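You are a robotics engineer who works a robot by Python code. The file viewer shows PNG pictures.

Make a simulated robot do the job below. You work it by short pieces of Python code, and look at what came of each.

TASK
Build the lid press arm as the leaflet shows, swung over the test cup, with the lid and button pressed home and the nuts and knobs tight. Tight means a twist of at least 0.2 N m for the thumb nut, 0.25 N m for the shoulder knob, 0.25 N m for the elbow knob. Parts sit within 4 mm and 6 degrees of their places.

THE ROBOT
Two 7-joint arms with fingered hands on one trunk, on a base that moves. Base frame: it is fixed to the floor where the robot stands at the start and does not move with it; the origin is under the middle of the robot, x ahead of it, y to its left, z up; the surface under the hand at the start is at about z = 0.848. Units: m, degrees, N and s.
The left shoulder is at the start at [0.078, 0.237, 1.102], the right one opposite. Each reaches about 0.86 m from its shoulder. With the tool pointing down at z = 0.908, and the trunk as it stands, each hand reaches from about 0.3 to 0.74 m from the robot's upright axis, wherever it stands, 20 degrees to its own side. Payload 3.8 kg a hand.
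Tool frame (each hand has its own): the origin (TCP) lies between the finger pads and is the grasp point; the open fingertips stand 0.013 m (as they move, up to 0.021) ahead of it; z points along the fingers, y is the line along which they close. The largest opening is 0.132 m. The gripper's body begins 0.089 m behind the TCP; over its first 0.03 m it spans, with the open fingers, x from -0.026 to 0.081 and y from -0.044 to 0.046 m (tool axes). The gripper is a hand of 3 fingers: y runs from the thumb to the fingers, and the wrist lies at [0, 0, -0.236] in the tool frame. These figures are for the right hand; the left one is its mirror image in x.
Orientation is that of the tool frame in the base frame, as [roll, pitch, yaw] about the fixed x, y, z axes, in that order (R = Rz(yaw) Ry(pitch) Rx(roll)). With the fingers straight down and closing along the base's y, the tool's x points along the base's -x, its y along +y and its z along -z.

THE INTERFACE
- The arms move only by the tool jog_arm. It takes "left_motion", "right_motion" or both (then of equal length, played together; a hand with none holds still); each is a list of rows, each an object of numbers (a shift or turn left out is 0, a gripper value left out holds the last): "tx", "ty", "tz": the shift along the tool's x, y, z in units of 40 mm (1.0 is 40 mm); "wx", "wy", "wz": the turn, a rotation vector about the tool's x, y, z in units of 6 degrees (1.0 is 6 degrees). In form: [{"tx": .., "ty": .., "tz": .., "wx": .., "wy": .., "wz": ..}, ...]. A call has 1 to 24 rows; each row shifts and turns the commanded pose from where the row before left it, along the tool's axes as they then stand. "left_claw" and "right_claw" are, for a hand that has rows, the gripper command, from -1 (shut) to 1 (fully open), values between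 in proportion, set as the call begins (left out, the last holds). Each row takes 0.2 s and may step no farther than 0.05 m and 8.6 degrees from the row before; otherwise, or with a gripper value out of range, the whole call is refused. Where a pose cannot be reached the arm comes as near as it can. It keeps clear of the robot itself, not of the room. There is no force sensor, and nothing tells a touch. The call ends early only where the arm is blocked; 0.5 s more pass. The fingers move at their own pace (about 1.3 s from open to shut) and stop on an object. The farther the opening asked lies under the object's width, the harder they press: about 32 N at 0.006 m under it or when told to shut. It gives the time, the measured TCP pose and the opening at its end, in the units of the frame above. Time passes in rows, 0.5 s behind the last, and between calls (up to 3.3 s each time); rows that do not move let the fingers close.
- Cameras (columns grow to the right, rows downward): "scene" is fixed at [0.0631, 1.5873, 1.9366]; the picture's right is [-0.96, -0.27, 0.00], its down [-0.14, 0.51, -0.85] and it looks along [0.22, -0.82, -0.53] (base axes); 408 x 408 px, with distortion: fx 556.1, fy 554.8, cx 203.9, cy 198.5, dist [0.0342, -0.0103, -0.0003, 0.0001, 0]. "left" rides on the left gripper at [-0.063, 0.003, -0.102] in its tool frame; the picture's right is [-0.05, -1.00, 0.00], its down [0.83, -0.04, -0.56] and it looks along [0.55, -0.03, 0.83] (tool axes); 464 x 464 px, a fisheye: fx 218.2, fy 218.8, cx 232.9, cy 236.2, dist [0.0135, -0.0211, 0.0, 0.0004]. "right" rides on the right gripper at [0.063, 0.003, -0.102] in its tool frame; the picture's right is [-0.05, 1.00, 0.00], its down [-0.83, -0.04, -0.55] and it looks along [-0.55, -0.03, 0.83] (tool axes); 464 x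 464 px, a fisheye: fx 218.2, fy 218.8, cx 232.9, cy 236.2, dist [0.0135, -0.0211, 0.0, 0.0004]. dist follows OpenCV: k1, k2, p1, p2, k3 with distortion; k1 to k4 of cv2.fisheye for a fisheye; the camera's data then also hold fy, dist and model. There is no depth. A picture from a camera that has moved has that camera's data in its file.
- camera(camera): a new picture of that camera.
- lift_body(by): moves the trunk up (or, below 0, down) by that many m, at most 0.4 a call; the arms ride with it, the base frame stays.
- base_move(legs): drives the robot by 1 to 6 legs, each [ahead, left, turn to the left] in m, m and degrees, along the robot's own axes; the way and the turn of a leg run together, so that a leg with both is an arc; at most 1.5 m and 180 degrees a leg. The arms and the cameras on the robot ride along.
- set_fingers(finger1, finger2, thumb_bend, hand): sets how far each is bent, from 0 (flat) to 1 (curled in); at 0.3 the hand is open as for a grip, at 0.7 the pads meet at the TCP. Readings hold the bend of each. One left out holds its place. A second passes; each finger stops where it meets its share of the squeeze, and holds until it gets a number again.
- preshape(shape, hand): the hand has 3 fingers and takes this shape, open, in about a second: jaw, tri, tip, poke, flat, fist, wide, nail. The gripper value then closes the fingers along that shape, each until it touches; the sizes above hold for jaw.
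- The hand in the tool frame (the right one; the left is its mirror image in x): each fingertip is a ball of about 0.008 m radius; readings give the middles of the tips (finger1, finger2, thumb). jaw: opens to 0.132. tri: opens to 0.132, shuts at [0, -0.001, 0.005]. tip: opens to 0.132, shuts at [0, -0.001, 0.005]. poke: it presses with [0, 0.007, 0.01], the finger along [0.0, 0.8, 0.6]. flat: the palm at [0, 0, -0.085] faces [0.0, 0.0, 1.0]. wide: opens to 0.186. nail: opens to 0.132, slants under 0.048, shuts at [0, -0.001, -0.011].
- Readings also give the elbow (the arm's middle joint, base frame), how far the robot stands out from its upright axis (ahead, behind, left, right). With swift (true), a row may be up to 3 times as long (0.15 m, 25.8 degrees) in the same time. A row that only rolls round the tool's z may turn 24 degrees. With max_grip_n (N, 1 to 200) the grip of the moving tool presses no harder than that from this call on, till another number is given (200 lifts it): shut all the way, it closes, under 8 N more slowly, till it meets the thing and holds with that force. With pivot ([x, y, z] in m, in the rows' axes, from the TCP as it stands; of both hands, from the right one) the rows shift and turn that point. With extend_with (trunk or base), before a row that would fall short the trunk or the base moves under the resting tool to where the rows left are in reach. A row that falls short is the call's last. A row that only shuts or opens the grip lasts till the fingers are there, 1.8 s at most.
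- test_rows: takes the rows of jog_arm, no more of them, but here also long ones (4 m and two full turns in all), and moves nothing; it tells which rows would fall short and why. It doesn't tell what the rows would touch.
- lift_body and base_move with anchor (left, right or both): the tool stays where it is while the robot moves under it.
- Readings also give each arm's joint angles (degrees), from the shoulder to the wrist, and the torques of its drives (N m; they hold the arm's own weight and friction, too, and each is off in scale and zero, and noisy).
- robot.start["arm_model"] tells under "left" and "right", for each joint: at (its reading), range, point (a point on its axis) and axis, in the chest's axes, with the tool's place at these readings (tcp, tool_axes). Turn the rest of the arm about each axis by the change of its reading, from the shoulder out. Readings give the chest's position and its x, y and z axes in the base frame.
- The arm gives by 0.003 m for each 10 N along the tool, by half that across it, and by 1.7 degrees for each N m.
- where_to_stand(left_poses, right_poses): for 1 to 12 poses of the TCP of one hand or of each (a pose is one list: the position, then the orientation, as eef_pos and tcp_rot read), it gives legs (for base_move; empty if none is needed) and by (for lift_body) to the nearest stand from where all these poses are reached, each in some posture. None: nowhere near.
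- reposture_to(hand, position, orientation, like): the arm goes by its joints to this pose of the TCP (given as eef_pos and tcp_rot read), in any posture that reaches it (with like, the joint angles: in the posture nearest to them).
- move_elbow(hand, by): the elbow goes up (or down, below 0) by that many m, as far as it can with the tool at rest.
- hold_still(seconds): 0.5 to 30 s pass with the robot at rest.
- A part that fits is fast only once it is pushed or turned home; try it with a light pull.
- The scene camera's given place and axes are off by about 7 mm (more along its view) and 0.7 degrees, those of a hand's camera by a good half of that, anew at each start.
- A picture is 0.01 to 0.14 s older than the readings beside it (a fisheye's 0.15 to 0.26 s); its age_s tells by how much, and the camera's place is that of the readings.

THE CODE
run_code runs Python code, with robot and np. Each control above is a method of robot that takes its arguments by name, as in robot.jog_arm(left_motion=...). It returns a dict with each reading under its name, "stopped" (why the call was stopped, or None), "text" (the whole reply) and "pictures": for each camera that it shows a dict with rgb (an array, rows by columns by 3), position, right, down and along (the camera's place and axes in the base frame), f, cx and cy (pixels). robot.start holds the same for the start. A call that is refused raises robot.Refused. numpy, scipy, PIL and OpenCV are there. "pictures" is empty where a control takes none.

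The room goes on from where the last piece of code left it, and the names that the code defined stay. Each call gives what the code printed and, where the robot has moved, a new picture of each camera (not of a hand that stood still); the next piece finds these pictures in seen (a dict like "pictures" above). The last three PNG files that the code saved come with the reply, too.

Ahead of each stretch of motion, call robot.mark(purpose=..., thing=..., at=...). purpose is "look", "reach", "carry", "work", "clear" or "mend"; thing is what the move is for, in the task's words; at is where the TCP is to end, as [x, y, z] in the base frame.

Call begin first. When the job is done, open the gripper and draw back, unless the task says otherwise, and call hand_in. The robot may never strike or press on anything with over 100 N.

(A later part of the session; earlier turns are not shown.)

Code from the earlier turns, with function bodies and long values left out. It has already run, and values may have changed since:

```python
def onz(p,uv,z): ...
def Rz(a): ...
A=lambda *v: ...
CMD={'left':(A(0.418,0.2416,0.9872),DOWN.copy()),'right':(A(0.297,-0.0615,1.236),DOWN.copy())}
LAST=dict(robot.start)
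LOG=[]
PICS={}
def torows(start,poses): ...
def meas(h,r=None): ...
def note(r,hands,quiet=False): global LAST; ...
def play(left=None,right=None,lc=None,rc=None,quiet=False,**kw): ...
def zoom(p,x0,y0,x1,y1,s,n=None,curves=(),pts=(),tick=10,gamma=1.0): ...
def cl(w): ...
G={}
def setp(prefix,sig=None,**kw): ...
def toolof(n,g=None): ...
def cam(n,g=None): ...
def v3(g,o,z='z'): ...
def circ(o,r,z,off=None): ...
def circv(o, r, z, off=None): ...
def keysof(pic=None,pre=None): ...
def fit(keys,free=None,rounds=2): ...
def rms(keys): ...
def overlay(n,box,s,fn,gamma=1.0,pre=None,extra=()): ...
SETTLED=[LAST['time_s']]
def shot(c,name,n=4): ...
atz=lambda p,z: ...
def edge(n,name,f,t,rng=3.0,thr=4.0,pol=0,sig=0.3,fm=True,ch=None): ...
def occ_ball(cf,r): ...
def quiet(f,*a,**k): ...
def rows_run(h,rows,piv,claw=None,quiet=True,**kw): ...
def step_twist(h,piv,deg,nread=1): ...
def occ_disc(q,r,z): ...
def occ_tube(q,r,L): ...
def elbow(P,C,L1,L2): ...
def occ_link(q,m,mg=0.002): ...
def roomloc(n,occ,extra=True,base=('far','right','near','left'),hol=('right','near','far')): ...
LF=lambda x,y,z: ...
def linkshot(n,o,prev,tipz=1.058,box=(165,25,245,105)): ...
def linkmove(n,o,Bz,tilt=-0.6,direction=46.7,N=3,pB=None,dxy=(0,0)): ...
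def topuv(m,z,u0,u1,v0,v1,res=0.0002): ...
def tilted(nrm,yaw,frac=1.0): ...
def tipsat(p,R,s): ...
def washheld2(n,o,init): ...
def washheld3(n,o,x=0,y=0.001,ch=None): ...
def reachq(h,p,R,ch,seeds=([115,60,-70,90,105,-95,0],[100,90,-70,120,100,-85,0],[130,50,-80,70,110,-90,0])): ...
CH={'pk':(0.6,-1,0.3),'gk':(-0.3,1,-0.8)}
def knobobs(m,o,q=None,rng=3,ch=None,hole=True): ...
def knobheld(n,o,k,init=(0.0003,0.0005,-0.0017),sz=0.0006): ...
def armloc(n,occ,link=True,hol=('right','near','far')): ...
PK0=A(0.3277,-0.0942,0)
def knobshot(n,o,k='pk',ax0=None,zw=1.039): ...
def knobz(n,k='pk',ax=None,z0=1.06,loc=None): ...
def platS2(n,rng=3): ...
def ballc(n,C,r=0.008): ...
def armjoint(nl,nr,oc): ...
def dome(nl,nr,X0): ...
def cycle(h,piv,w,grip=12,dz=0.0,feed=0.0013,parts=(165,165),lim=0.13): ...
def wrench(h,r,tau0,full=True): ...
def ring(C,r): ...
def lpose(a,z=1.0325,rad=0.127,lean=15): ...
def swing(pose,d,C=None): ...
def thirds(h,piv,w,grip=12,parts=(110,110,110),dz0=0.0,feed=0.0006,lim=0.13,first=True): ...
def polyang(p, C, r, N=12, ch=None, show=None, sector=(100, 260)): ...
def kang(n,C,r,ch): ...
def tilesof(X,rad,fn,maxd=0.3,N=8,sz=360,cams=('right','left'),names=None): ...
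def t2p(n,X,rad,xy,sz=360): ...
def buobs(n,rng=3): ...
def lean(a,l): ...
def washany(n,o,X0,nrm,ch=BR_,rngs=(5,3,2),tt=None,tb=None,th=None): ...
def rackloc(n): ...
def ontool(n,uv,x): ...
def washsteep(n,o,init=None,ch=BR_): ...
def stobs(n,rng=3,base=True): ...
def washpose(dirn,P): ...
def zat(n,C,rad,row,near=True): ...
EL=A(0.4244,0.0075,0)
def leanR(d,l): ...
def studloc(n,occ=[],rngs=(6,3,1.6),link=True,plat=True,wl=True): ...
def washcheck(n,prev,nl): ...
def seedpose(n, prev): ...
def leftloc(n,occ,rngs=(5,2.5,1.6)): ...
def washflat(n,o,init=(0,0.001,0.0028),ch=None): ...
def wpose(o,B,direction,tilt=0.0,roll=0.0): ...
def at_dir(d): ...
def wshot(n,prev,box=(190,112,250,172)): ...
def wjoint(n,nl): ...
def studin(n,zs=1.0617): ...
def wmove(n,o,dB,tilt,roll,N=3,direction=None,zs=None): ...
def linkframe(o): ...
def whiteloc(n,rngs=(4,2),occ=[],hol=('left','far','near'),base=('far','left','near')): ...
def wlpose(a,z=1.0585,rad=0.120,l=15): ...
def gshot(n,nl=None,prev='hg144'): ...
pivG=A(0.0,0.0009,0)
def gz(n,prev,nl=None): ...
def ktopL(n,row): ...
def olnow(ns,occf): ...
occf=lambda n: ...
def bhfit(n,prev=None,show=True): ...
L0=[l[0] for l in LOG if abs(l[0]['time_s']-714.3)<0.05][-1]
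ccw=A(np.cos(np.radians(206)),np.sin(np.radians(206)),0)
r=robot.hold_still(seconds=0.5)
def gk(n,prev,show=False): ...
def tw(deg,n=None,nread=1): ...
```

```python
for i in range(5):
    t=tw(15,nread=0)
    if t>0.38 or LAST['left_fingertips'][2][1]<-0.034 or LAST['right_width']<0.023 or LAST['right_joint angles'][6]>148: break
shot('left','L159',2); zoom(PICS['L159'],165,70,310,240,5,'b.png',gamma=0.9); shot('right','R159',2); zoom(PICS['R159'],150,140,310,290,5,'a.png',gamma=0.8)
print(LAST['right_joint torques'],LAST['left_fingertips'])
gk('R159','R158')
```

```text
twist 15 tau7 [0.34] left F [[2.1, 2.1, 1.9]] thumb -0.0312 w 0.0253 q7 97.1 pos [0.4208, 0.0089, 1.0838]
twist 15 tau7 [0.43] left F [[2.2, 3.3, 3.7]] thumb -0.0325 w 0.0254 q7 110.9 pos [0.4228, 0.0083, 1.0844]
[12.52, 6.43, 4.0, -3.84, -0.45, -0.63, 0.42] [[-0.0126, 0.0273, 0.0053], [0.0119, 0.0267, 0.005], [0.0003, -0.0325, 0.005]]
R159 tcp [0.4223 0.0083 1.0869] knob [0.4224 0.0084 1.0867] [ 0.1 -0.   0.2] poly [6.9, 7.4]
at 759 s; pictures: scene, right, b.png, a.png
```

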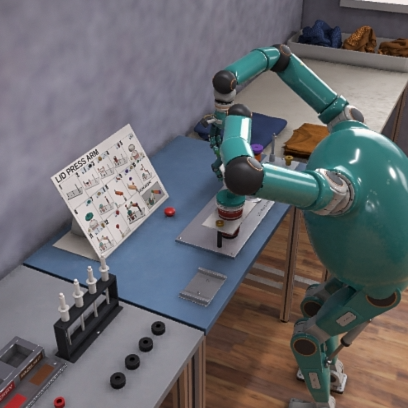

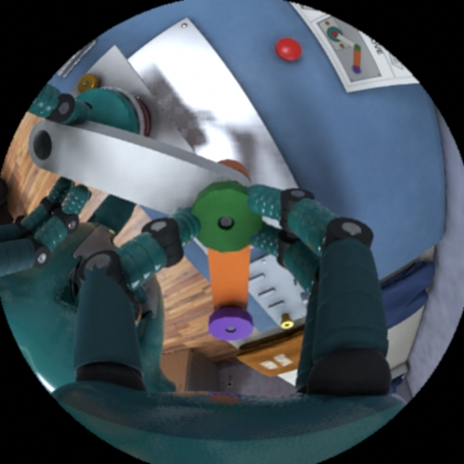

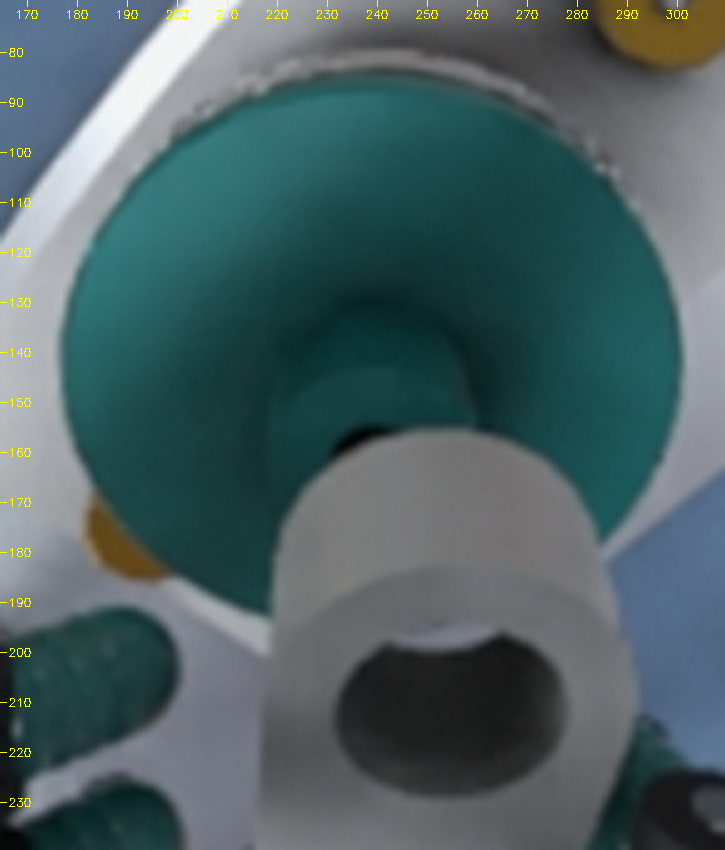

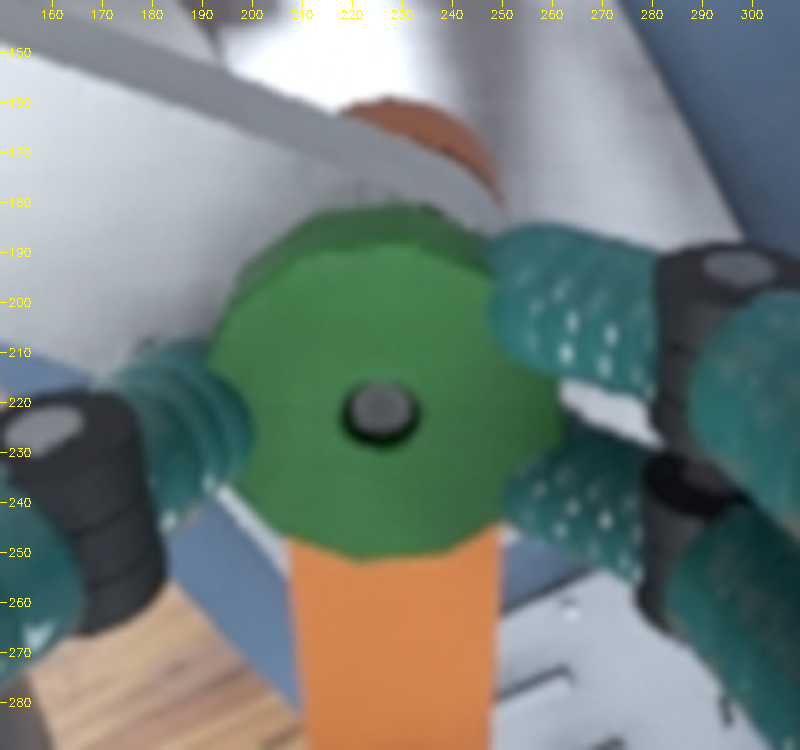

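```python
def bhinit(n,u,v):
    X=onz(cam(n),A(u,v),1.0667); X=np.ravel(X); G['bh.x'],G['bh.y']=X[0],X[1]
for n,uv_ in (('L156',(251.5,213.5)),('L157',(244.5,215)),('L158',(246.5,215)),('L159',(254.5,212))):
    seedpose(n,'L154'); bhinit(n,*uv_); print(n,end=' '); quiet(bhfit,n,None,False); print((Rz(-116)@(v3(G,'bh')-v3(G,'pU'))*1e3).round(2),v3(G,'pU').round(4),G['bh.z'])
print([ (i,l[0]['time_s']) for i,l in enumerate(LOG) if l[0]['right_joint torques'][6]>0.3 or l[0]['left_joint torques'][6]>0.3])
```

```text
L156 [-0.69 -5.07 70.5 ] [0.3616 0.1349 0.9962] 1.066727700768253
L157 [-0.85 -1.14 71.21] [0.3621 0.1352 0.9964] 1.0675827715519306
L158 [-1.13 -2.55 70.9 ] [0.3618 0.135  0.9963] 1.0671989317369657
L159 [ 0.25 -6.93 70.41] [0.3613 0.1346 0.9961] 1.0664801733605551
[(151, 262.3), (152, 262.8), (324, 546.2), (325, 546.9), (326, 558.0), (331, 563.2), (332, 563.7), (333, 564.2), (334, 564.7), (438, 731.1), (439, 731.8), (440, 738.2), (441, 739.0), (446, 755.2), (447, 756.5), (448, 757.1)]
at 759 s; pictures: none, as the robot has not moved
```

```python
for i in range(305,342):
    r=LOG[i][0]; print(i,r['time_s'],'R w',r['right_width'],'q7',r['right_joint angles'][6],'z',r['right_eef_pos'][2],r['right_joint torques'][4:],'| L',np.round(r['left_eef_pos'],3),r['left_width'],r['left_joint torques'],[t[1] for t in r['left_fingertips']])
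print([(n,p.get('time_s')) for n,p in PICS.items()][-90:])
```

```text
305 482.3 R w 0.0406 q7 157.8 z 1.0603 [-0.16, -0.1, 0.04] | L [0.422 0.01  1.053] 0.0141 [15.61, 2.64, 5.25, -2.47, 0.0, -0.1, 0.01] [0.0148, 0.0162, -0.0175]
306 482.8 R w 0.0406 q7 157.6 z 1.0603 [-0.13, -0.09, -0.06] | L [0.422 0.01  1.053] 0.0141 [15.06, 3.32, 5.26, -2.4, -0.09, -0.15, 0.05] [0.0148, 0.0162, -0.0175]
307 487.3 R w 0.0557 q7 -157.4 z 1.0612 [-0.07, -0.1, 0.0] | L [0.422 0.01  1.053] 0.0136 [15.52, 3.07, 5.3, -2.58, -0.13, -0.22, 0.06] [0.0099, 0.0173, -0.0164]
308 490.4 R w 0.0348 q7 -2.5 z 1.0642 [2.81, 0.54, -0.01] | L [0.422 0.009 1.054] 0.0093 [14.93, 2.77, 4.98, -1.83, 0.06, -0.19, -0.01] [0.0112, 0.0111, -0.0133]
309 492.6 R w 0.0358 q7 156.7 z 1.0634 [0.8, -1.02, 0.18] | L [0.421 0.009 1.057] 0.0 [11.69, 0.53, 2.65, 0.02, -0.48, 0.54, -0.14] [0.0033, 0.0064, -0.0034]
310 493.3 R w 0.0342 q7 158.1 z 1.0609 [2.53, -1.33, 0.05] | L [0.422 0.008 1.056] 0.0 [12.18, 0.7, 2.87, 0.41, -0.44, 0.81, -0.35] [0.0015, 0.0064, -0.0034]
311 507.0 R w 0.0578 q7 158.2 z 1.0616 [0.05, -0.1, -0.06] | L [0.421 0.01  1.062] 0.047 [15.19, 2.42, 5.07, -2.8, -0.02, -0.07, 0.01] [0.0311, 0.0309, -0.0319]
312 507.5 R w 0.0578 q7 158.2 z 1.0617 [0.01, -0.06, -0.01] | L [0.421 0.01  1.062] 0.047 [14.44, 2.95, 4.92, -2.26, 0.0, -0.12, 0.03] [0.0311, 0.0309, -0.0319]
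313 511.3 R w 0.0578 q7 -156.2 z 1.0604 [0.04, -0.04, 0.03] | L [0.393 0.009 0.994] 0.0561 [14.54, 2.4, 5.88, -1.86, 0.14, -0.3, 0.01] [0.0347, 0.0365, -0.0374]
314 512.0 R w 0.0578 q7 -156.1 z 1.0605 [0.0, -0.07, -0.05] | L [0.393 0.009 0.994] 0.0561 [15.28, 2.24, 5.58, -2.14, 0.16, -0.23, -0.04] [0.0347, 0.0365, -0.0374]
315 513.5 R w 0.0578 q7 -156.1 z 1.0605 [0.03, -0.11, -0.04] | L [0.404 0.006 1.032] 0.0561 [15.56, 2.82, 5.8, -2.47, 0.17, -0.1, -0.03] [0.0347, 0.0365, -0.0374]
316 514.0 R w 0.0578 q7 -156.1 z 1.0605 [0.0, -0.09, -0.03] | L [0.404 0.006 1.033] 0.0561 [14.96, 2.72, 5.42, -1.65, 0.1, -0.26, -0.01] [0.0347, 0.0365, -0.0374]
317 516.8 R w 0.0578 q7 -156.1 z 1.0606 [0.02, -0.07, -0.03] | L [ 0.413 -0.001  1.037] 0.034 [14.51, 2.87, 5.03, -2.2, 0.07, -0.27, -0.04] [0.0256, 0.0248, -0.0255]
318 517.5 R w 0.0578 q7 -156.1 z 1.0605 [0.02, -0.09, -0.02] | L [ 0.413 -0.001  1.037] 0.034 [14.85, 3.07, 4.71, -1.16, 0.17, -0.2, 0.01] [0.0256, 0.026, -0.0255]
319 527.8 R w 0.0578 q7 -156.1 z 1.0605 [0.02, -0.11, -0.04] | L [ 0.413 -0.001  1.037] 0.034 [14.69, 2.63, 5.01, -1.48, 0.23, -0.21, 0.01] [0.0256, 0.026, -0.0255]
320 535.8 R w 0.0357 q7 -53.4 z 1.0607 [0.45, 0.24, 0.19] | L [ 0.413 -0.001  1.037] 0.034 [15.24, 2.03, 5.13, -1.33, 0.21, -0.31, 0.1] [0.0256, 0.026, -0.0255]
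321 536.5 R w 0.0358 q7 -53.3 z 1.0612 [0.1, 0.29, 0.09] | L [ 0.413 -0.001  1.037] 0.034 [15.37, 2.69, 4.85, -1.23, 0.18, -0.26, -0.03] [0.0256, 0.026, -0.0255]
322 542.1 R w 0.0384 q7 -53.4 z 1.0624 [0.39, 0.5, 0.16] | L [ 0.413 -0.001  1.037] 0.034 [14.62, 2.78, 5.29, -1.41, 0.14, -0.26, -0.07] [0.0256, 0.026, -0.0255]
323 542.8 R w 0.0359 q7 -53.4 z 1.061 [0.14, 0.34, 0.11] | L [ 0.413 -0.001  1.036] 0.034 [14.47, 2.76, 5.33, -1.75, 0.16, -0.24, -0.01] [0.0256, 0.026, -0.0255]
324 546.2 R w 0.0364 q7 -39.3 z 1.0607 [1.2, -1.55, 0.35] | L [ 0.413 -0.002  1.034] 0.034 [14.61, 3.02, 5.06, -1.78, 0.2, -0.17, -0.07] [0.0256, 0.026, -0.0255]
325 546.9 R w 0.0364 q7 -39.3 z 1.0608 [1.43, -1.78, 0.35] | L [ 0.413 -0.002  1.034] 0.034 [14.62, 2.52, 5.01, -1.41, 0.09, -0.11, 0.01] [0.0256, 0.026, -0.0255]
326 558.0 R w 0.0366 q7 -39.3 z 1.0608 [1.39, -1.74, 0.37] | L [ 0.413 -0.002  1.034] 0.034 [14.6, 2.92, 5.01, -1.58, 0.16, -0.15, -0.03] [0.0256, 0.026, -0.0255]
327 559.7 R w 0.0497 q7 -38.7 z 1.0605 [0.07, -0.11, -0.02] | L [ 0.413 -0.003  1.034] 0.0382 [15.54, 2.52, 5.29, -2.01, 0.11, -0.2, -0.03] [0.0268, 0.0273, -0.0273]
328 560.2 R w 0.0497 q7 -38.7 z 1.0606 [0.08, -0.09, -0.03] | L [ 0.413 -0.003  1.034] 0.0382 [14.88, 2.73, 5.57, -1.65, 0.12, -0.24, -0.03] [0.0268, 0.0273, -0.0273]
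329 562.1 R w 0.0398 q7 -38.8 z 1.06 [0.23, 0.33, 0.03] | L [ 0.414 -0.003  1.034] 0.0387 [15.64, 2.86, 5.59, -1.96, 0.19, -0.2, -0.02] [0.0268, 0.0273, -0.0273]
330 562.7 R w 0.0398 q7 -38.8 z 1.06 [0.2, 0.44, -0.01] | L [ 0.414 -0.004  1.034] 0.0387 [15.59, 3.0, 5.69, -1.82, 0.08, -0.17, 0.03] [0.0268, 0.0273, -0.0273]
331 563.2 R w 0.0391 q7 -32.3 z 1.06 [-0.42, 0.78, 0.41] | L [ 0.413 -0.004  1.034] 0.0387 [15.65, 2.65, 5.61, -1.73, 0.13, -0.24, 0.05] [0.0268, 0.0273, -0.0273]
332 563.7 R w 0.0391 q7 -32.4 z 1.06 [-0.38, 0.7, 0.34] | L [ 0.413 -0.004  1.034] 0.0387 [15.58, 2.79, 5.42, -1.44, 0.13, -0.22, 0.01] [0.0268, 0.0273, -0.0273]
333 564.2 R w 0.0387 q7 -27.6 z 1.0591 [-0.45, 1.07, 0.59] | L [ 0.412 -0.005  1.034] 0.0387 [15.37, 3.27, 5.52, -1.64, 0.14, -0.25, -0.04] [0.0268, 0.0273, -0.0273]
334 564.7 R w 0.0387 q7 -27.7 z 1.0591 [-0.53, 1.06, 0.54] | L [ 0.412 -0.005  1.034] 0.0387 [14.89, 2.94, 5.57, -1.75, 0.14, -0.2, -0.04] [0.0268, 0.0273, -0.0273]
335 567.8 R w 0.0544 q7 -26.0 z 1.0906 [0.02, -0.05, -0.04] | L [0.428 0.012 1.113] 0.056 [15.78, 2.28, 4.92, -2.45, 0.13, -0.28, 0.0] [0.0362, 0.0359, -0.037]
336 570.5 R w 0.0414 q7 -39.9 z 0.8946 [0.08, -0.08, -0.05] | L [0.349 0.189 1.12 ] 0.056 [6.72, -2.84, 3.98, -3.35, 0.04, -0.24, -0.08] [0.0362, 0.0359, -0.037]
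337 571.0 R w 0.0414 q7 -40.0 z 0.8949 [0.08, -0.13, -0.02] | L [0.349 0.189 1.12 ] 0.056 [6.94, -2.88, 3.68, -3.67, -0.06, -0.26, -0.1] [0.0362, 0.0359, -0.037]
338 572.2 R w 0.0414 q7 -37.9 z 0.8621 [-0.03, -0.09, 0.01] | L [0.349 0.189 1.12 ] 0.056 [7.48, -2.19, 4.03, -3.43, -0.06, -0.28, 0.0] [0.0362, 0.0359, -0.037]
339 572.7 R w 0.0414 q7 -37.9 z 0.8622 [0.04, -0.11, -0.04] | L [0.349 0.189 1.12 ] 0.056 [7.34, -2.3, 3.78, -3.58, -0.01, -0.34, 0.0] [0.0362, 0.0359, -0.037]
340 573.8 R w 0.0237 q7 -37.9 z 0.8621 [0.04, 0.0, -0.08] | L [0.349 0.189 1.12 ] 0.056 [7.2, -2.84, 3.62, -3.16, -0.04, -0.27, -0.01] [0.0362, 0.0359, -0.037]
341 574.3 R w 0.0208 q7 -38.0 z 0.8616 [-0.14, -0.15, 0.0] | L [0.349 0.189 1.12 ] 0.056 [7.61, -2.57, 3.76, -3.5, -0.04, -0.29, -0.01] [0.0362, 0.0359, -0.037]
[('R98', None), ('L98', None), ('S98', None), ('R99', None), ('L100', None), ('R100', None), ('R101', None), ('L102', None), ('R102', None), ('L103', None), ('L104', None), ('L105a', None), ('L105', None), ('R106', None), ('R107', None), ('L108', None), ('R109', None), ('L109', None), ('R110', None), ('R111', None), ('R112', None), ('R113', None), ('L113', None), ('R114', None), ('R115', None), ('R116', None), ('R117', None), ('R118', None), ('R119', None), ('R120', None), ('R121', None), ('R122', None), ('R123', None), ('L124', None), ('R125', None), ('L125', None), ('R126', None), ('L126', None), ('R127', None), ('R128', None), ('L128', None), ('L129', None), ('L130', None), ('L131', None), ('L132', None), ('L133', None), ('L134', None), ('R135', None), ('R136', None), ('R137', None), ('R138', None), ('L138', None), ('R139', None), ('L139', None), ('R140', None), ('R141', None), ('L141', None), ('R142', None), ('L142', None), ('R143', None), ('R144', None), ('R145', None), ('L145',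 None), ('R146', None), ('L146', None), ('R147', None), ('L147', None), ('R148', None), ('L148', None), ('R149', None), ('L149', None), ('L150', None), ('R150', None), ('R151', None), ('L151', None), ('R152', None), ('L152', None), ('L153', None), ('L154', None), ('R154', None), ('L155', None), ('R155', None), ('L156', None), ('R156', None), ('L157', None), ('R157', None), ('L158', None), ('R158', None), ('L159', None), ('R159', None)]
at 759 s; pictures: none, as the robot has not moved
```

```python
for o in sorted({k.split('.')[0] for k in G if k.startswith(('kz','pk','gk','w1','w2','w3','was','hw','stud','tab','rack','base'))}):
    print(o,{k.split('.')[1]:round(G[k]*1e3,1) for k in G if k.split('.')[0]==o})
zoom(PICS['L159'],195,295,270,350,13,'a.png',gamma=0.6)
zoom(PICS['L153'],195,295,270,350,13,'b.png',gamma=0.6)
```

```text
base {'x': np.float64(383.9), 'y': np.float64(32.4), 'z': np.float64(849.3), 'a': np.float64(-198.8), 'hx': np.float64(105.1), 'hy': np.float64(201.1)}
gk {'x': np.float64(590.9), 'y': np.float64(-344.4), 'z': np.float64(856.5), 'r': np.float64(19.6), 'zb': np.float64(844.2), 'ri': np.float64(4.2)}
hw {'x': np.float64(-0.2), 'y': np.float64(0.4), 'z': np.float64(2.3), 'rx': np.float64(0.9), 'ry': np.float64(18.2), 'r': np.float64(15.8), 'ri': np.float64(8.3), 'h': np.float64(2.3)}
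hw123 {'x': np.float64(-1.0), 'y': np.float64(-0.5), 'z': np.float64(-10.4), 'rx': np.float64(41.9), 'ry': np.float64(638.0), 'r': np.float64(15.8), 'ri': np.float64(8.5), 'h': np.float64(3.6)}
hw125 {'x': np.float64(-1.5), 'y': np.float64(-0.4), 'z': np.float64(-9.7), 'rx': np.float64(56.5), 'ry': np.float64(622.2), 'r': np.float64(15.8), 'ri': np.float64(8.7), 'h': np.float64(3.3)}
hw126 {'x': np.float64(0.8), 'y': np.float64(0.9), 'z': np.float64(-11.7), 'rx': np.float64(-23.5), 'ry': np.float64(737.3), 'r': np.float64(15.8), 'ri': np.float64(9.0), 'h': np.float64(5.0)}
hw132 {'x': np.float64(-0.0), 'y': np.float64(0.9), 'z': np.float64(3.7), 'rx': np.float64(16.1), 'ry': np.float64(51.1), 'r': np.float64(15.8), 'ri': np.float64(8.4), 'h': 3.5}
hw133 {'x': np.float64(0.4), 'y': np.float64(0.7), 'z': np.float64(4.4), 'rx': np.float64(27.7), 'ry': np.float64(78.1), 'r': np.float64(15.8), 'ri': np.float64(8.4), 'h': 3.5}
hw64 {'x': np.float64(-0.6), 'y': np.float64(0.3), 'z': np.float64(2.2), 'rx': np.float64(-2.0), 'ry': np.float64(13.8), 'r': np.float64(15.8), 'ri': np.float64(8.3), 'h': np.float64(2.4)}
hw65 {'x': np.float64(-1.0), 'y': np.float64(0.3), 'z': np.float64(2.9), 'rx': np.float64(-26.9), 'ry': np.float64(-16.2), 'r': np.float64(15.8), 'ri': np.float64(8.5), 'h': np.float64(2.3)}
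hw66 {'x': np.float64(1.3), 'y': np.float64(0.4), 'z': np.float64(-3.8), 'rx': np.float64(269.5), 'ry': np.float64(288.9), 'r': np.float64(15.8), 'ri': np.float64(9.0), 'h': np.float64(2.2)}
hw79 {'x': np.float64(-3.6), 'y': np.float64(-5.0), 'z': np.float64(11.0), 'rx': np.float64(-296.2), 'ry': np.float64(58.0), 'r': np.float64(15.8), 'ri': np.float64(8.8), 'h': np.float64(2.2)}
hw80 {'x': np.float64(-2.3), 'y': np.float64(-4.3), 'z': np.float64(9.9), 'rx': np.float64(-265.4), 'ry': np.float64(61.3), 'r': np.float64(15.8), 'ri': np.float64(8.1), 'h': np.float64(2.4)}
hw81 {'x': np.float64(-2.3), 'y': np.float64(-4.2), 'z': np.float64(9.9), 'rx': np.float64(-282.1), 'ry': np.float64(31.6), 'r': np.float64(15.8), 'ri': np.float64(8.1), 'h': np.float64(2.5)}
hw83 {'x': np.float64(0.5), 'y': np.float64(1.6), 'z': np.float64(1.7), 'rx': np.float64(-0.7), 'ry': np.float64(0.7), 'r': np.float64(15.9), 'ri': np.float64(8.1), 'h': np.float64(2.5)}
hw84 {'x': np.float64(-0.8), 'y': np.float64(1.4), 'z': np.float64(2.7), 'rx': np.float64(-13.5), 'ry': np.float64(22.3), 'r': np.float64(15.7), 'ri': np.float64(8.6), 'h': np.float64(2.2)}
kz101 {'x': np.float64(327.7), 'y': np.float64(-94.1), 'z': np.float64(1061.7)}
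kz106 {'x': np.float64(327.3), 'y': np.float64(-93.8), 'z': np.float64(1061.7)}
kz107 {'x': np.float64(328.1), 'y': np.float64(-94.7), 'z': np.float64(1063.3)}
kz147 {'z': 1090.5}
kz148 {'x': np.float64(424.0), 'y': np.float64(8.9), 'z': np.float64(1091.5)}
kz149 {'x': np.float64(423.1), 'y': np.float64(9.5), 'z': np.float64(1087.1)}
kz150 {'x': np.float64(423.0), 'y': np.float64(10.1), 'z': np.float64(1086.2)}
kz151 {'x': np.float64(422.7), 'y': np.float64(10.0), 'z': np.float64(1086.2)}
kz152 {'x': np.float64(421.6), 'y': np.float64(9.5), 'z': np.float64(1085.5)}
kz154 {'x': np.float64(423.0), 'y': np.float64(7.8), 'z': np.float64(1085.5)}
kz155 {'x': np.float64(427.1), 'y': np.float64(3.7), 'z': np.float64(1085.7)}
kz156 {'x': np.float64(423.4), 'y': np.float64(7.3), 'z': np.float64(1085.5)}
kz157 {'x': np.float64(423.6), 'y': np.float64(6.7), 'z': np.float64(1085.9)}
kz158 {'x': np.float64(423.7), 'y': np.float64(6.8), 'z': np.float64(1086.2)}
kz159 {'x': np.float64(422.4), 'y': np.float64(8.4), 'z': np.float64(1086.7)}
kz91 {'x': np.float64(328.7), 'y': np.float64(-93.3), 'z': np.float64(1068.0)}
kz92 {'x': np.float64(328.2), 'y': np.float64(-94.2), 'z': np.float64(1064.3)}
kz97 {'x': np.float64(327.9), 'y': np.float64(-93.6), 'z': np.float64(1063.0)}
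kz98 {'x': np.float64(329.3), 'y': np.float64(-93.9), 'z': np.float64(1063.8)}
pk {'x': np.float64(644.7), 'y': np.float64(-477.1), 'z': np.float64(855.9), 'r': np.float64(23.6), 'zb': np.float64(844.1), 'ri': np.float64(5.0)}
rack {'x': np.float64(292.8), 'y': np.float64(-318.0), 'z': np.float64(846.4), 'a': np.float64(-198.0), 'hx': np.float64(70.1), 'hy': np.float64(125.2)}
studLb {'x': np.float64(378.8), 'y': np.float64(209.1), 'z': np.float64(849.2)}
studLt {'x': np.float64(378.5), 'y': np.float64(208.4), 'z': np.float64(946.1)}
studRt {'x': np.float64(348.8), 'y': np.float64(59.3), 'z': np.float64(943.3)}
tab {'z': np.float64(840.0)}
w1 {'x': np.float64(280.9), 'y': np.float64(-236.4), 'z': np.float64(858.3), 'rx': np.float64(475.7), 'ry': np.float64(-85.1), 'r': np.float64(15.7), 'ri': np.float64(8.3), 'h': np.float64(2.2)}
w2 {'x': np.float64(264.6), 'y': np.float64(-281.5), 'z': np.float64(859.0), 'rx': np.float64(-5.3), 'ry': np.float64(29.0), 'r': np.float64(15.8), 'ri': np.float64(8.0), 'h': np.float64(1.9)}
w3 {'x': np.float64(273.7), 'y': np.float64(-341.5), 'z': np.float64(855.8), 'rx': np.float64(121.6), 'ry': np.float64(322.6), 'r': np.float64(15.7), 'ri': np.float64(8.2), 'h': np.float64(2.8)}
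w3g {'x': np.float64(270.5), 'y': np.float64(-342.2), 'z': np.float64(859.6), 'rx': np.float64(647.5), 'ry': np.float64(-28.3), 'r': np.float64(15.8), 'ri': np.float64(8.1), 'h': np.float64(2.6)}
w3n {'x': np.float64(274.0), 'y': np.float64(-341.6), 'z': np.float64(855.2), 'rx': np.float64(147.0), 'ry': np.float64(278.0), 'r': np.float64(15.9), 'ri': np.float64(8.2), 'h': np.float64(2.3)}
at 759 s; pictures: a.png, b.png
```

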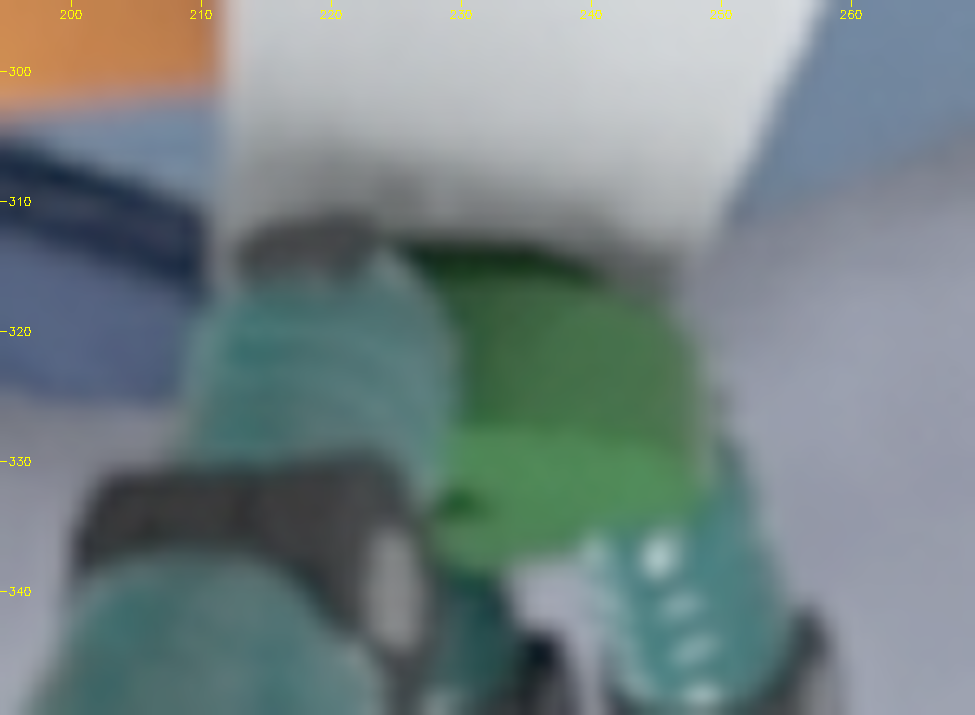

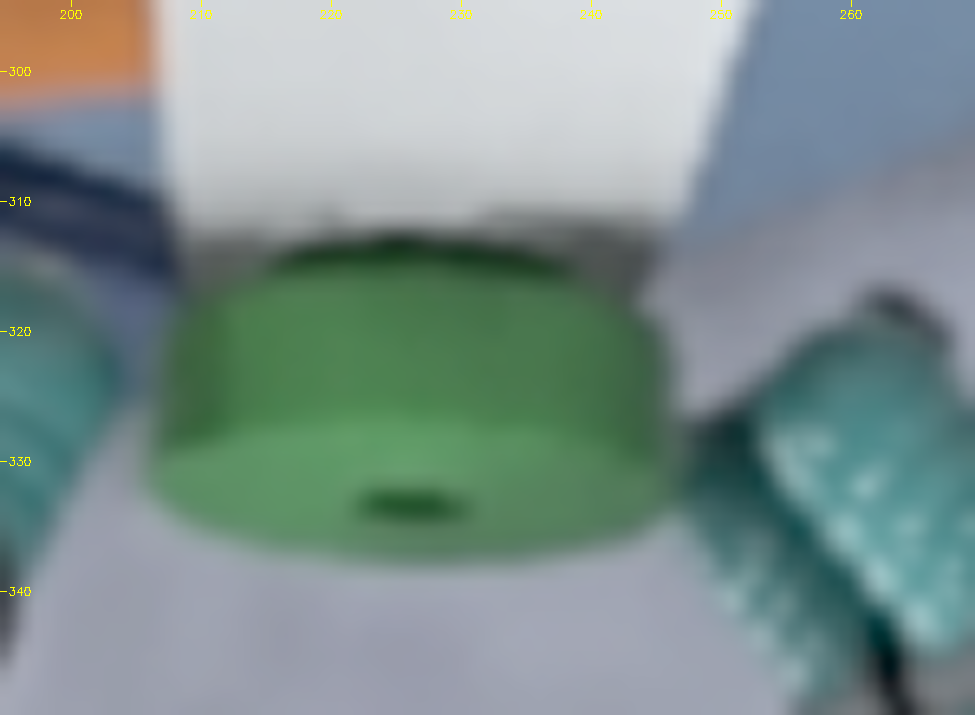

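```python
robot.mark(purpose='work',thing='elbow knob',at=[0.4232,0.0075,1.0843])
def tw2(deg,dl):
    k=max(1,int(np.ceil(deg/6))); rows=[dict(wz=deg/6/k)]*k
    pl,Rl=CMD['left']; lp=[(pl+dl*ccw*(i+1)/k,Rl) for i in range(k)]
    r=rows_run('right',rows,pivG,left_motion=torows(CMD['left'],lp)); CMD['left']=lp[-1]
    T_=[r['right_joint torques'][6]]; F=[wrench('left',r,L0['left_joint torques'],False)[0]]
    r=robot.hold_still(seconds=0.5); note(r,[],True); SETTLED[0]=r['time_s']; T_.append(r['right_joint torques'][6]); F.append(wrench('left',r,L0['left_joint torques'],False)[0])
    print('twist',deg,'tau7',T_,'left F',np.round(F,1).tolist(),'torque on left',np.round([-(f@ccw)*0.12 for f in F],2),'thumb',r['left_fingertips'][2][1],'w',r['right_width'],'q7',r['right_joint angles'][6],'pos',r['right_eef_pos'],r['left_eef_pos'])
tw2(17,0.003)
shot('left','L160',2); zoom(PICS['L160'],165,70,310,240,5,'b.png',gamma=0.9); shot('right','R160',2); zoom(PICS['R160'],150,140,310,290,5,'a.png',gamma=0.8)
gk('R160','R159')
```

```text
twist 17 tau7 [0.4, 0.36] left F [[2.6, 1.5, 2.3], [1.4, 2.3, 1.8]] torque on left [0.36 0.27] thumb -0.0309 w 0.0253 q7 126.6 pos [0.4222, 0.0085, 1.0838] [0.3642, 0.1131, 1.0565]
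R160 tcp [0.4225 0.0092 1.0846] knob [0.4221 0.0098 1.0855] [ 0.  -0.7 -0.9] poly [20.4, 19.4]
at 763 s; pictures: scene, right, left, b.png, a.png
```

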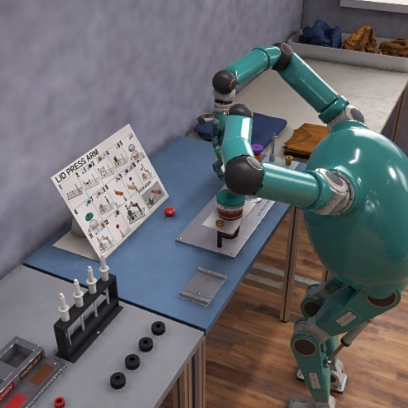

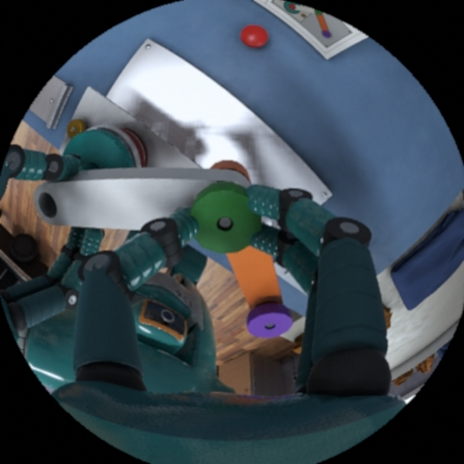

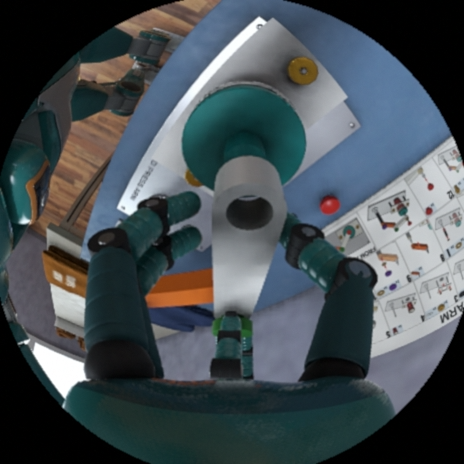

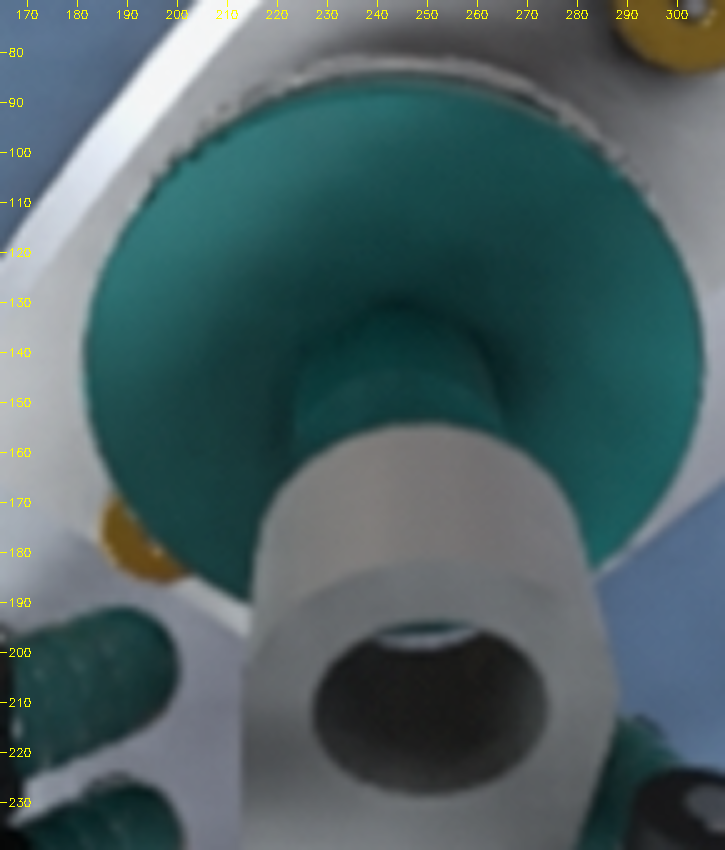

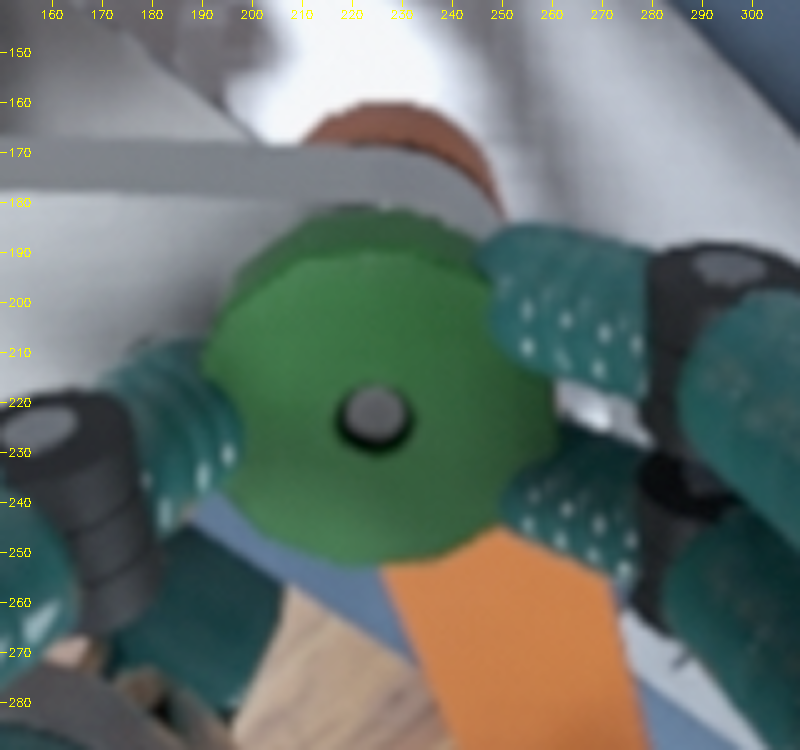

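```python
print(wrench('right',LAST,L0['right_joint torques'],True)[0].round(2))
for i in list(range(100,200))+list(range(283,305)):
    r=LOG[i][0]
    print(i,r['time_s'],'R',r['right_width'],r['right_joint angles'][6],r['right_eef_pos'][2],r['right_joint torques'][4:],'| L',r['left_width'],r['left_joint angles'][6],r['left_eef_pos'][2],r['left_joint torques'][4:])
```

```text
76 -73.6 0.9469 [0.1, -0.16, -0.05] | L 0.0421 -125.3 1.0387 [-0.07, -0.14, -0.08]
140 251.2 R 0.0168 -34.1 0.9463 [0.58, -0.27, -0.04] | L 0.0421 -125.2 1.0388 [-0.05, -0.14, -0.04]
141 252.2 R 0.0174 5.0 0.9468 [1.29, -0.2, 0.03] | L 0.0421 -125.4 1.04 [0.0, -0.02, 0.03]
142 253.0 R 0.0174 44.2 0.9464 [1.58, 0.06, 0.01] | L 0.0421 -125.2 1.0388 [-0.11, -0.25, -0.01]
143 253.5 R 0.0174 44.2 0.9464 [1.41, 0.13, -0.01] | L 0.0421 -125.2 1.0384 [-0.02, -0.08, 0.0]
144 254.4 R 0.0164 82.9 0.9459 [0.97, 0.55, 0.01] | L 0.0421 -125.3 1.0387 [-0.03, 0.02, -0.03]
145 255.3 R 0.0163 121.8 0.9457 [0.68, 0.84, 0.1] | L 0.0421 -125.3 1.0389 [-0.04, -0.12, 0.09]
146 256.2 R 0.0163 160.4 0.9462 [0.27, 0.59, 0.18] | L 0.0421 -125.3 1.039 [-0.05, -0.02, 0.0]
147 256.7 R 0.0164 160.3 0.9461 [0.35, 0.51, 0.2] | L 0.0421 -125.3 1.039 [0.0, -0.1, -0.02]
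148 259.0 R 0.0341 90.9 0.9464 [0.01, 0.01, 0.02] | L 0.0421 -125.2 1.0386 [-0.11, -0.2, -0.04]
149 261.2 R 0.0136 98.6 0.9469 [-0.17, 0.16, 0.15] | L 0.0421 -125.2 1.0385 [-0.03, -0.08, 0.04]
150 261.8 R 0.0136 110.5 0.947 [-0.1, 0.19, 0.3] | L 0.0421 -125.2 1.0384 [-0.01, -0.1, 0.03]
151 262.3 R 0.0136 121.8 0.9469 [-0.02, 0.01, 0.38] | L 0.0421 -125.2 1.0383 [-0.07, -0.11, 0.08]
152 262.8 R 0.0136 121.8 0.9469 [-0.07, -0.16, 0.31] | L 0.0421 -125.2 1.0384 [0.0, -0.13, 0.02]
153 267.7 R 0.0494 47.3 1.0112 [-0.03, -0.15, 0.0] | L 0.0421 -125.2 1.0384 [-0.04, -0.11, 0.04]
154 268.2 R 0.0494 47.4 1.0115 [0.04, -0.06, 0.01] | L 0.0421 -125.2 1.0384 [-0.03, -0.11, 0.01]
155 273.9 R 0.0494 47.4 1.0111 [0.06, -0.16, -0.02] | L 0.0421 -122.0 1.0601 [0.04, -0.15, 0.02]
156 274.4 R 0.0494 47.4 1.0125 [0.04, -0.07, -0.05] | L 0.0421 -122.0 1.0602 [-0.09, -0.09, -0.02]
157 276.7 R 0.0494 47.4 1.0126 [0.03, -0.05, -0.01] | L 0.1227 -123.6 0.9376 [-0.04, -0.21, -0.04]
158 277.2 R 0.0494 47.4 1.0125 [0.06, -0.08, -0.03] | L 0.1227 -123.6 0.9377 [-0.03, -0.09, -0.05]
159 280.3 R 0.0494 47.4 1.0125 [0.04, -0.07, -0.03] | L 0.076 -123.6 0.9379 [0.05, -0.15, 0.0]
160 280.8 R 0.0494 47.4 1.0125 [0.03, -0.07, -0.03] | L 0.0725 -123.6 0.9378 [0.0, -0.11, -0.01]
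161 281.3 R 0.0494 47.4 1.0125 [0.03, -0.06, -0.04] | L 0.0701 -123.6 0.9378 [-0.01, -0.1, 0.06]
162 281.8 R 0.0494 47.4 1.0125 [0.02, -0.05, -0.03] | L 0.0688 -123.6 0.9379 [0.03, -0.05, 0.04]
163 285.3 R 0.0494 47.5 1.0125 [0.05, -0.04, -0.05] | L 0.0679 -74.3 1.0504 [-0.06, -0.26, 0.04]
164 285.8 R 0.0494 47.5 1.0125 [0.05, -0.07, -0.03] | L 0.0679 -74.3 1.0502 [-0.08, -0.16, -0.03]
165 287.6 R 0.0494 47.4 1.0125 [0.03, -0.08, -0.04] | L 0.0664 -70.3 0.9586 [-0.16, -0.09, 0.07]
166 288.1 R 0.0494 47.4 1.0124 [0.05, -0.08, -0.03] | L 0.0654 -70.2 0.9582 [-0.02, -0.06, 0.0]
167 290.8 R 0.0494 47.5 1.0125 [0.05, -0.1, -0.03] | L 0.1142 -71.8 1.0027 [0.0, -0.01, 0.02]
168 291.3 R 0.0494 47.5 1.0125 [0.04, -0.06, -0.03] | L 0.1142 -71.8 1.0028 [-0.09, -0.11, -0.03]
169 293.8 R 0.0494 47.4 1.0124 [0.04, -0.06, -0.04] | L 0.1143 -96.8 0.8826 [-0.08, -0.21, 0.07]
170 294.3 R 0.0494 47.4 1.0125 [0.05, -0.07, -0.03] | L 0.1143 -96.7 0.883 [0.0, -0.1, 0.04]
171 295.4 R 0.0494 47.4 1.0125 [0.03, -0.05, -0.03] | L 0.1143 -96.3 0.857 [-0.06, -0.17, -0.09]
172 297.6 R 0.0494 47.4 1.0124 [0.03, -0.07, -0.01] | L 0.0799 -96.3 0.8557 [-0.02, -0.16, -0.01]
173 298.1 R 0.0494 47.4 1.0124 [0.05, -0.07, -0.05] | L 0.0795 -96.3 0.8557 [0.02, -0.08, 0.0]
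174 301.1 R 0.0494 47.4 1.0125 [0.02, -0.04, -0.02] | L 0.0734 -73.3 1.0105 [-0.05, -0.16, -0.07]
175 301.6 R 0.0494 47.4 1.0125 [0.02, -0.06, -0.02] | L 0.0734 -73.4 1.0106 [-0.04, -0.07, -0.04]
176 303.2 R 0.0494 47.4 1.012 [0.06, -0.15, -0.03] | L 0.0731 -73.2 0.9928 [0.01, 0.19, -0.06]
177 303.7 R 0.0494 47.4 1.0123 [0.04, -0.08, -0.04] | L 0.0731 -73.3 0.9928 [0.01, 0.18, 0.03]
178 304.5 R 0.0494 47.4 1.012 [0.02, -0.02, -0.04] | L 0.073 -73.2 0.9907 [0.0, -0.09, 0.01]
179 305.0 R 0.0494 47.4 1.0117 [0.06, -0.1, -0.03] | L 0.073 -73.2 0.9907 [0.08, -0.04, -0.02]
180 306.1 R 0.0494 47.4 1.0116 [0.13, -0.16, -0.03] | L 0.0736 -73.8 1.003 [0.07, -0.08, 0.01]
181 306.6 R 0.0494 47.4 1.012 [0.0, -0.05, -0.03] | L 0.0736 -73.8 1.0034 [-0.04, -0.18, 0.02]
182 307.9 R 0.0494 47.4 1.0109 [0.06, -0.11, -0.03] | L 0.0731 -73.3 0.9912 [0.11, 0.02, -0.09]
183 308.4 R 0.0494 47.4 1.0109 [0.06, -0.12, -0.02] | L 0.0731 -73.3 0.9911 [0.26, 0.05, -0.05]
184 309.1 R 0.0494 47.4 1.0123 [0.01, -0.03, -0.02] | L 0.0733 -73.3 0.9927 [-0.03, -0.08, 0.02]
185 311.5 R 0.0494 47.4 1.0119 [0.06, -0.09, -0.04] | L 0.0997 -74.2 1.0291 [-0.05, -0.05, -0.03]
186 312.0 R 0.0494 47.4 1.0119 [0.02, -0.05, -0.03] | L 0.0997 -74.1 1.0287 [-0.08, -0.17, 0.0]
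187 314.7 R 0.0494 47.4 1.0109 [-0.03, 0.0, -0.06] | L 0.0523 -112.0 0.9039 [0.05, -0.12, -0.03]
188 315.2 R 0.0494 47.4 1.0111 [0.04, -0.07, -0.01] | L 0.0523 -112.0 0.904 [-0.04, -0.16, 0.03]
189 316.2 R 0.0494 47.4 1.0112 [0.01, -0.06, -0.02] | L 0.0522 -110.9 0.8653 [-0.16, -0.3, 0.02]
190 317.7 R 0.0494 47.4 1.0112 [0.02, -0.06, -0.02] | L 0.022 -110.9 0.8653 [0.12, -0.06, 0.02]
191 318.2 R 0.0494 47.4 1.0111 [0.06, -0.09, -0.04] | L 0.0202 -111.0 0.8652 [0.01, -0.17, -0.05]
192 318.7 R 0.0494 47.4 1.0112 [0.03, -0.08, -0.03] | L 0.0204 -111.0 0.8648 [-0.02, -0.19, 0.0]
193 321.9 R 0.0494 47.5 1.0112 [0.04, -0.04, -0.04] | L 0.0204 -73.5 1.0307 [-0.16, 0.0, 0.0]
194 322.4 R 0.0494 47.5 1.0112 [0.03, -0.05, -0.03] | L 0.0204 -73.7 1.0307 [0.01, -0.16, 0.04]
195 323.6 R 0.0494 47.5 1.0112 [0.03, -0.06, -0.01] | L 0.0204 -73.0 1.0154 [-0.05, -0.1, -0.01]
196 325.9 R 0.0494 47.4 1.011 [0.04, -0.08, -0.04] | L 0.0596 -74.3 1.0554 [0.02, 0.02, -0.04]
197 326.4 R 0.0494 47.4 1.0112 [0.03, -0.07, -0.03] | L 0.0596 -74.2 1.0552 [-0.05, -0.2, -0.05]
198 328.0 R 0.0548 47.9 0.9467 [0.03, -0.06, -0.02] | L 0.0596 -93.7 1.0785 [-0.12, -0.09, 0.03]
199 330.3 R 0.0257 47.9 0.9467 [0.03, -0.04, -0.04] | L 0.0596 -93.7 1.0783 [-0.07, -0.17, 0.0]
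283 439.0 R 0.0396 -159.0 1.0779 [0.05, -0.11, -0.04] | L 0.0596 -93.6 1.0789 [0.01, -0.13, 0.07]
284 440.2 R 0.0396 -158.5 1.0658 [0.01, -0.11, -0.04] | L 0.0596 -93.6 1.0788 [-0.05, -0.1, 0.07]
285 440.7 R 0.0396 -158.5 1.0658 [-0.01, 0.01, -0.05] | L 0.0596 -93.6 1.0789 [-0.07, -0.07, -0.01]
286 441.4 R 0.0401 -158.4 1.0652 [0.0, 0.24, -0.01] | L 0.0596 -93.6 1.0789 [-0.08, -0.12, 0.0]
287 444.8 R 0.0407 157.6 1.0633 [0.01, 0.24, 0.05] | L 0.0596 -93.6 1.0789 [-0.04, -0.05, 0.0]
288 445.3 R 0.0407 157.6 1.0633 [-0.01, 0.32, -0.01] | L 0.0596 -93.6 1.079 [-0.13, -0.19, 0.0]
289 445.7 R 0.0406 157.5 1.0638 [0.05, -0.01, -0.01] | L 0.0596 -93.6 1.0788 [-0.04, 0.0, 0.07]
290 450.2 R 0.0554 -156.7 1.0649 [-0.05, -0.01, -0.07] | L 0.0596 -93.5 1.0788 [-0.01, -0.06, -0.01]
291 455.3 R 0.0405 158.4 1.0641 [0.04, -0.03, -0.03] | L 0.0596 -93.6 1.0788 [-0.07, -0.11, 0.01]
292 459.8 R 0.0555 -156.1 1.0635 [0.07, -0.19, -0.04] | L 0.0596 -93.7 1.0783 [-0.03, 0.01, 0.02]
293 464.5 R 0.0408 157.7 1.0618 [-0.12, -0.16, 0.03] | L 0.0596 -93.5 1.079 [-0.12, -0.16, -0.05]
294 465.0 R 0.0403 157.6 1.0618 [-0.04, -0.09, -0.04] | L 0.0596 -93.5 1.0789 [-0.08, -0.16, 0.01]
295 468.5 R 0.0407 157.6 1.0618 [-0.08, -0.04, -0.01] | L 0.0365 38.2 1.1126 [-0.09, -0.2, -0.01]
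296 469.0 R 0.0407 157.6 1.0618 [-0.07, -0.06, 0.02] | L 0.0365 38.1 1.1125 [-0.06, -0.06, 0.0]
297 472.6 R 0.0557 -156.5 1.0635 [-0.03, -0.02, -0.03] | L 0.0365 40.5 1.0536 [0.0, -0.09, 0.02]
298 473.1 R 0.0557 -156.3 1.0633 [0.02, -0.1, 0.02] | L 0.0365 40.5 1.0519 [-0.07, -0.16, 0.03]
299 474.4 R 0.0557 -156.3 1.0634 [0.03, -0.1, -0.03] | L 0.0136 40.4 1.052 [-0.08, -0.15, -0.05]
300 474.9 R 0.0557 -156.3 1.0634 [0.03, -0.1, -0.03] | L 0.0136 40.4 1.052 [-0.07, -0.11, 0.07]
301 475.7 R 0.0557 -156.3 1.0634 [0.02, -0.11, -0.04] | L 0.014 40.0 1.0538 [-0.04, -0.37, 0.08]
302 476.4 R 0.0557 -156.3 1.0634 [0.04, -0.11, -0.02] | L 0.0141 40.0 1.054 [-0.02, -0.36, 0.21]
303 477.1 R 0.0557 -156.3 1.0634 [0.02, -0.1, -0.03] | L 0.014 40.6 1.0536 [0.04, -0.07, 0.05]
304 477.6 R 0.0557 -156.3 1.0634 [0.02, -0.08, -0.01] | L 0.014 40.6 1.0536 [0.1, -0.08, 0.0]
at 763 s; pictures: none, as the robot has not moved
```

```python
def bhq(n,uv_,prev='L154',show=False):
    seedpose(n,prev); bhinit(n,*uv_); quiet(bhfit,n,None,False); d=(Rz(-116)@(v3(G,'bh')-v3(G,'pU'))*1e3); print(n,'hole-platen along/across',d.round(2),v3(G,'pU').round(4),round(G['bh.z'],4)); rms(keysof(n,'bh_')+keysof(n,'pU_'))
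    if show: overlay(n,(165,70,310,240),5,'b.png',gamma=0.9)
    return d
d=bhq('L160',(250.5,211.5),show=True)
print(CMD['left'][0],meas('left')[0],CMD['right'][0],meas('right')[0])
```

```text
L160 hole-platen along/across [ 1.02 -1.51 70.36] [0.3617 0.1345 0.9961] 1.0665
L160/bh_t 25 0.12; L160/bh_eb 15 0.14; L160/bh_tn 4 0.17; L160/bh_b 6 0.29; L160/pU_t 22 0.18; L160/pU_b 28 0.41
[0.3651 0.1134 1.0585] [0.3642 0.1131 1.0565] [0.4237 0.0064 1.0843] [0.4222 0.0085 1.0838]
at 763 s; pictures: b.png
```

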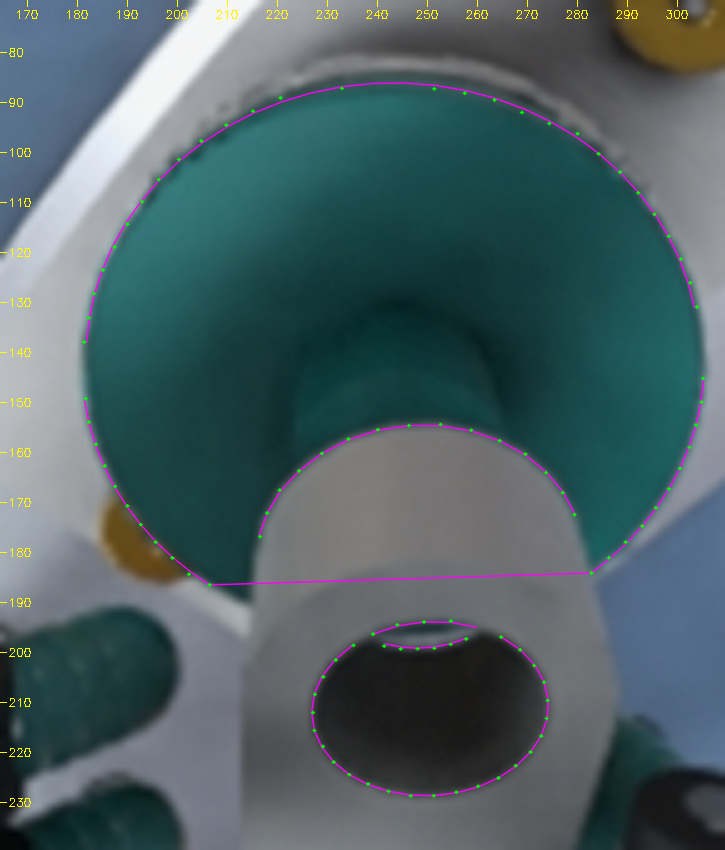

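```python
robot.mark(purpose='work',thing='white link',at=[0.4240,0.0060,1.0843])
pl,Rl=CMD['left']; k=3; lp=[(pl-0.0045*ccw*(i+1)/k,Rl) for i in range(k)]
sh=CMD['right'][1].T@A(0.0008,-0.0008,0)/0.04
r=rows_run('right',[dict(wz=-5.5/6/k,tx=float(sh[0]/k),ty=float(sh[1]/k)) for i in range(k)],pivG,left_motion=torows(CMD['left'],lp)); CMD['left']=lp[-1]
shot('left','L161',3); shot('right','R161',2)
print(LAST['right_joint torques'],LAST['right_width'],LAST['left_fingertips'],wrench('left',LAST,L0['left_joint torques'],False)[0].round(1),meas('left')[0],meas('right')[0])
gk('R161','R160'); zoom(PICS['L161'],165,70,310,240,5,'b.png',gamma=0.9)
```

```text
[12.59, 5.87, 4.38, -3.58, -0.4, -0.53, -0.12] 0.0253 [[-0.0126, 0.0273, 0.0053], [0.0119, 0.0267, 0.005], [-0.0007, -0.0289, 0.0054]] [ 0.3 -0.3 -0.5] [0.3678 0.1151 1.0586] [0.4227 0.0088 1.0837]
R161 tcp [0.4225 0.0089 1.0838] knob [0.4221 0.0096 1.0839] [ 0.1 -0.8 -0.2] poly [22.5, 23.4]
at 764 s; pictures: scene, right, left, b.png
```

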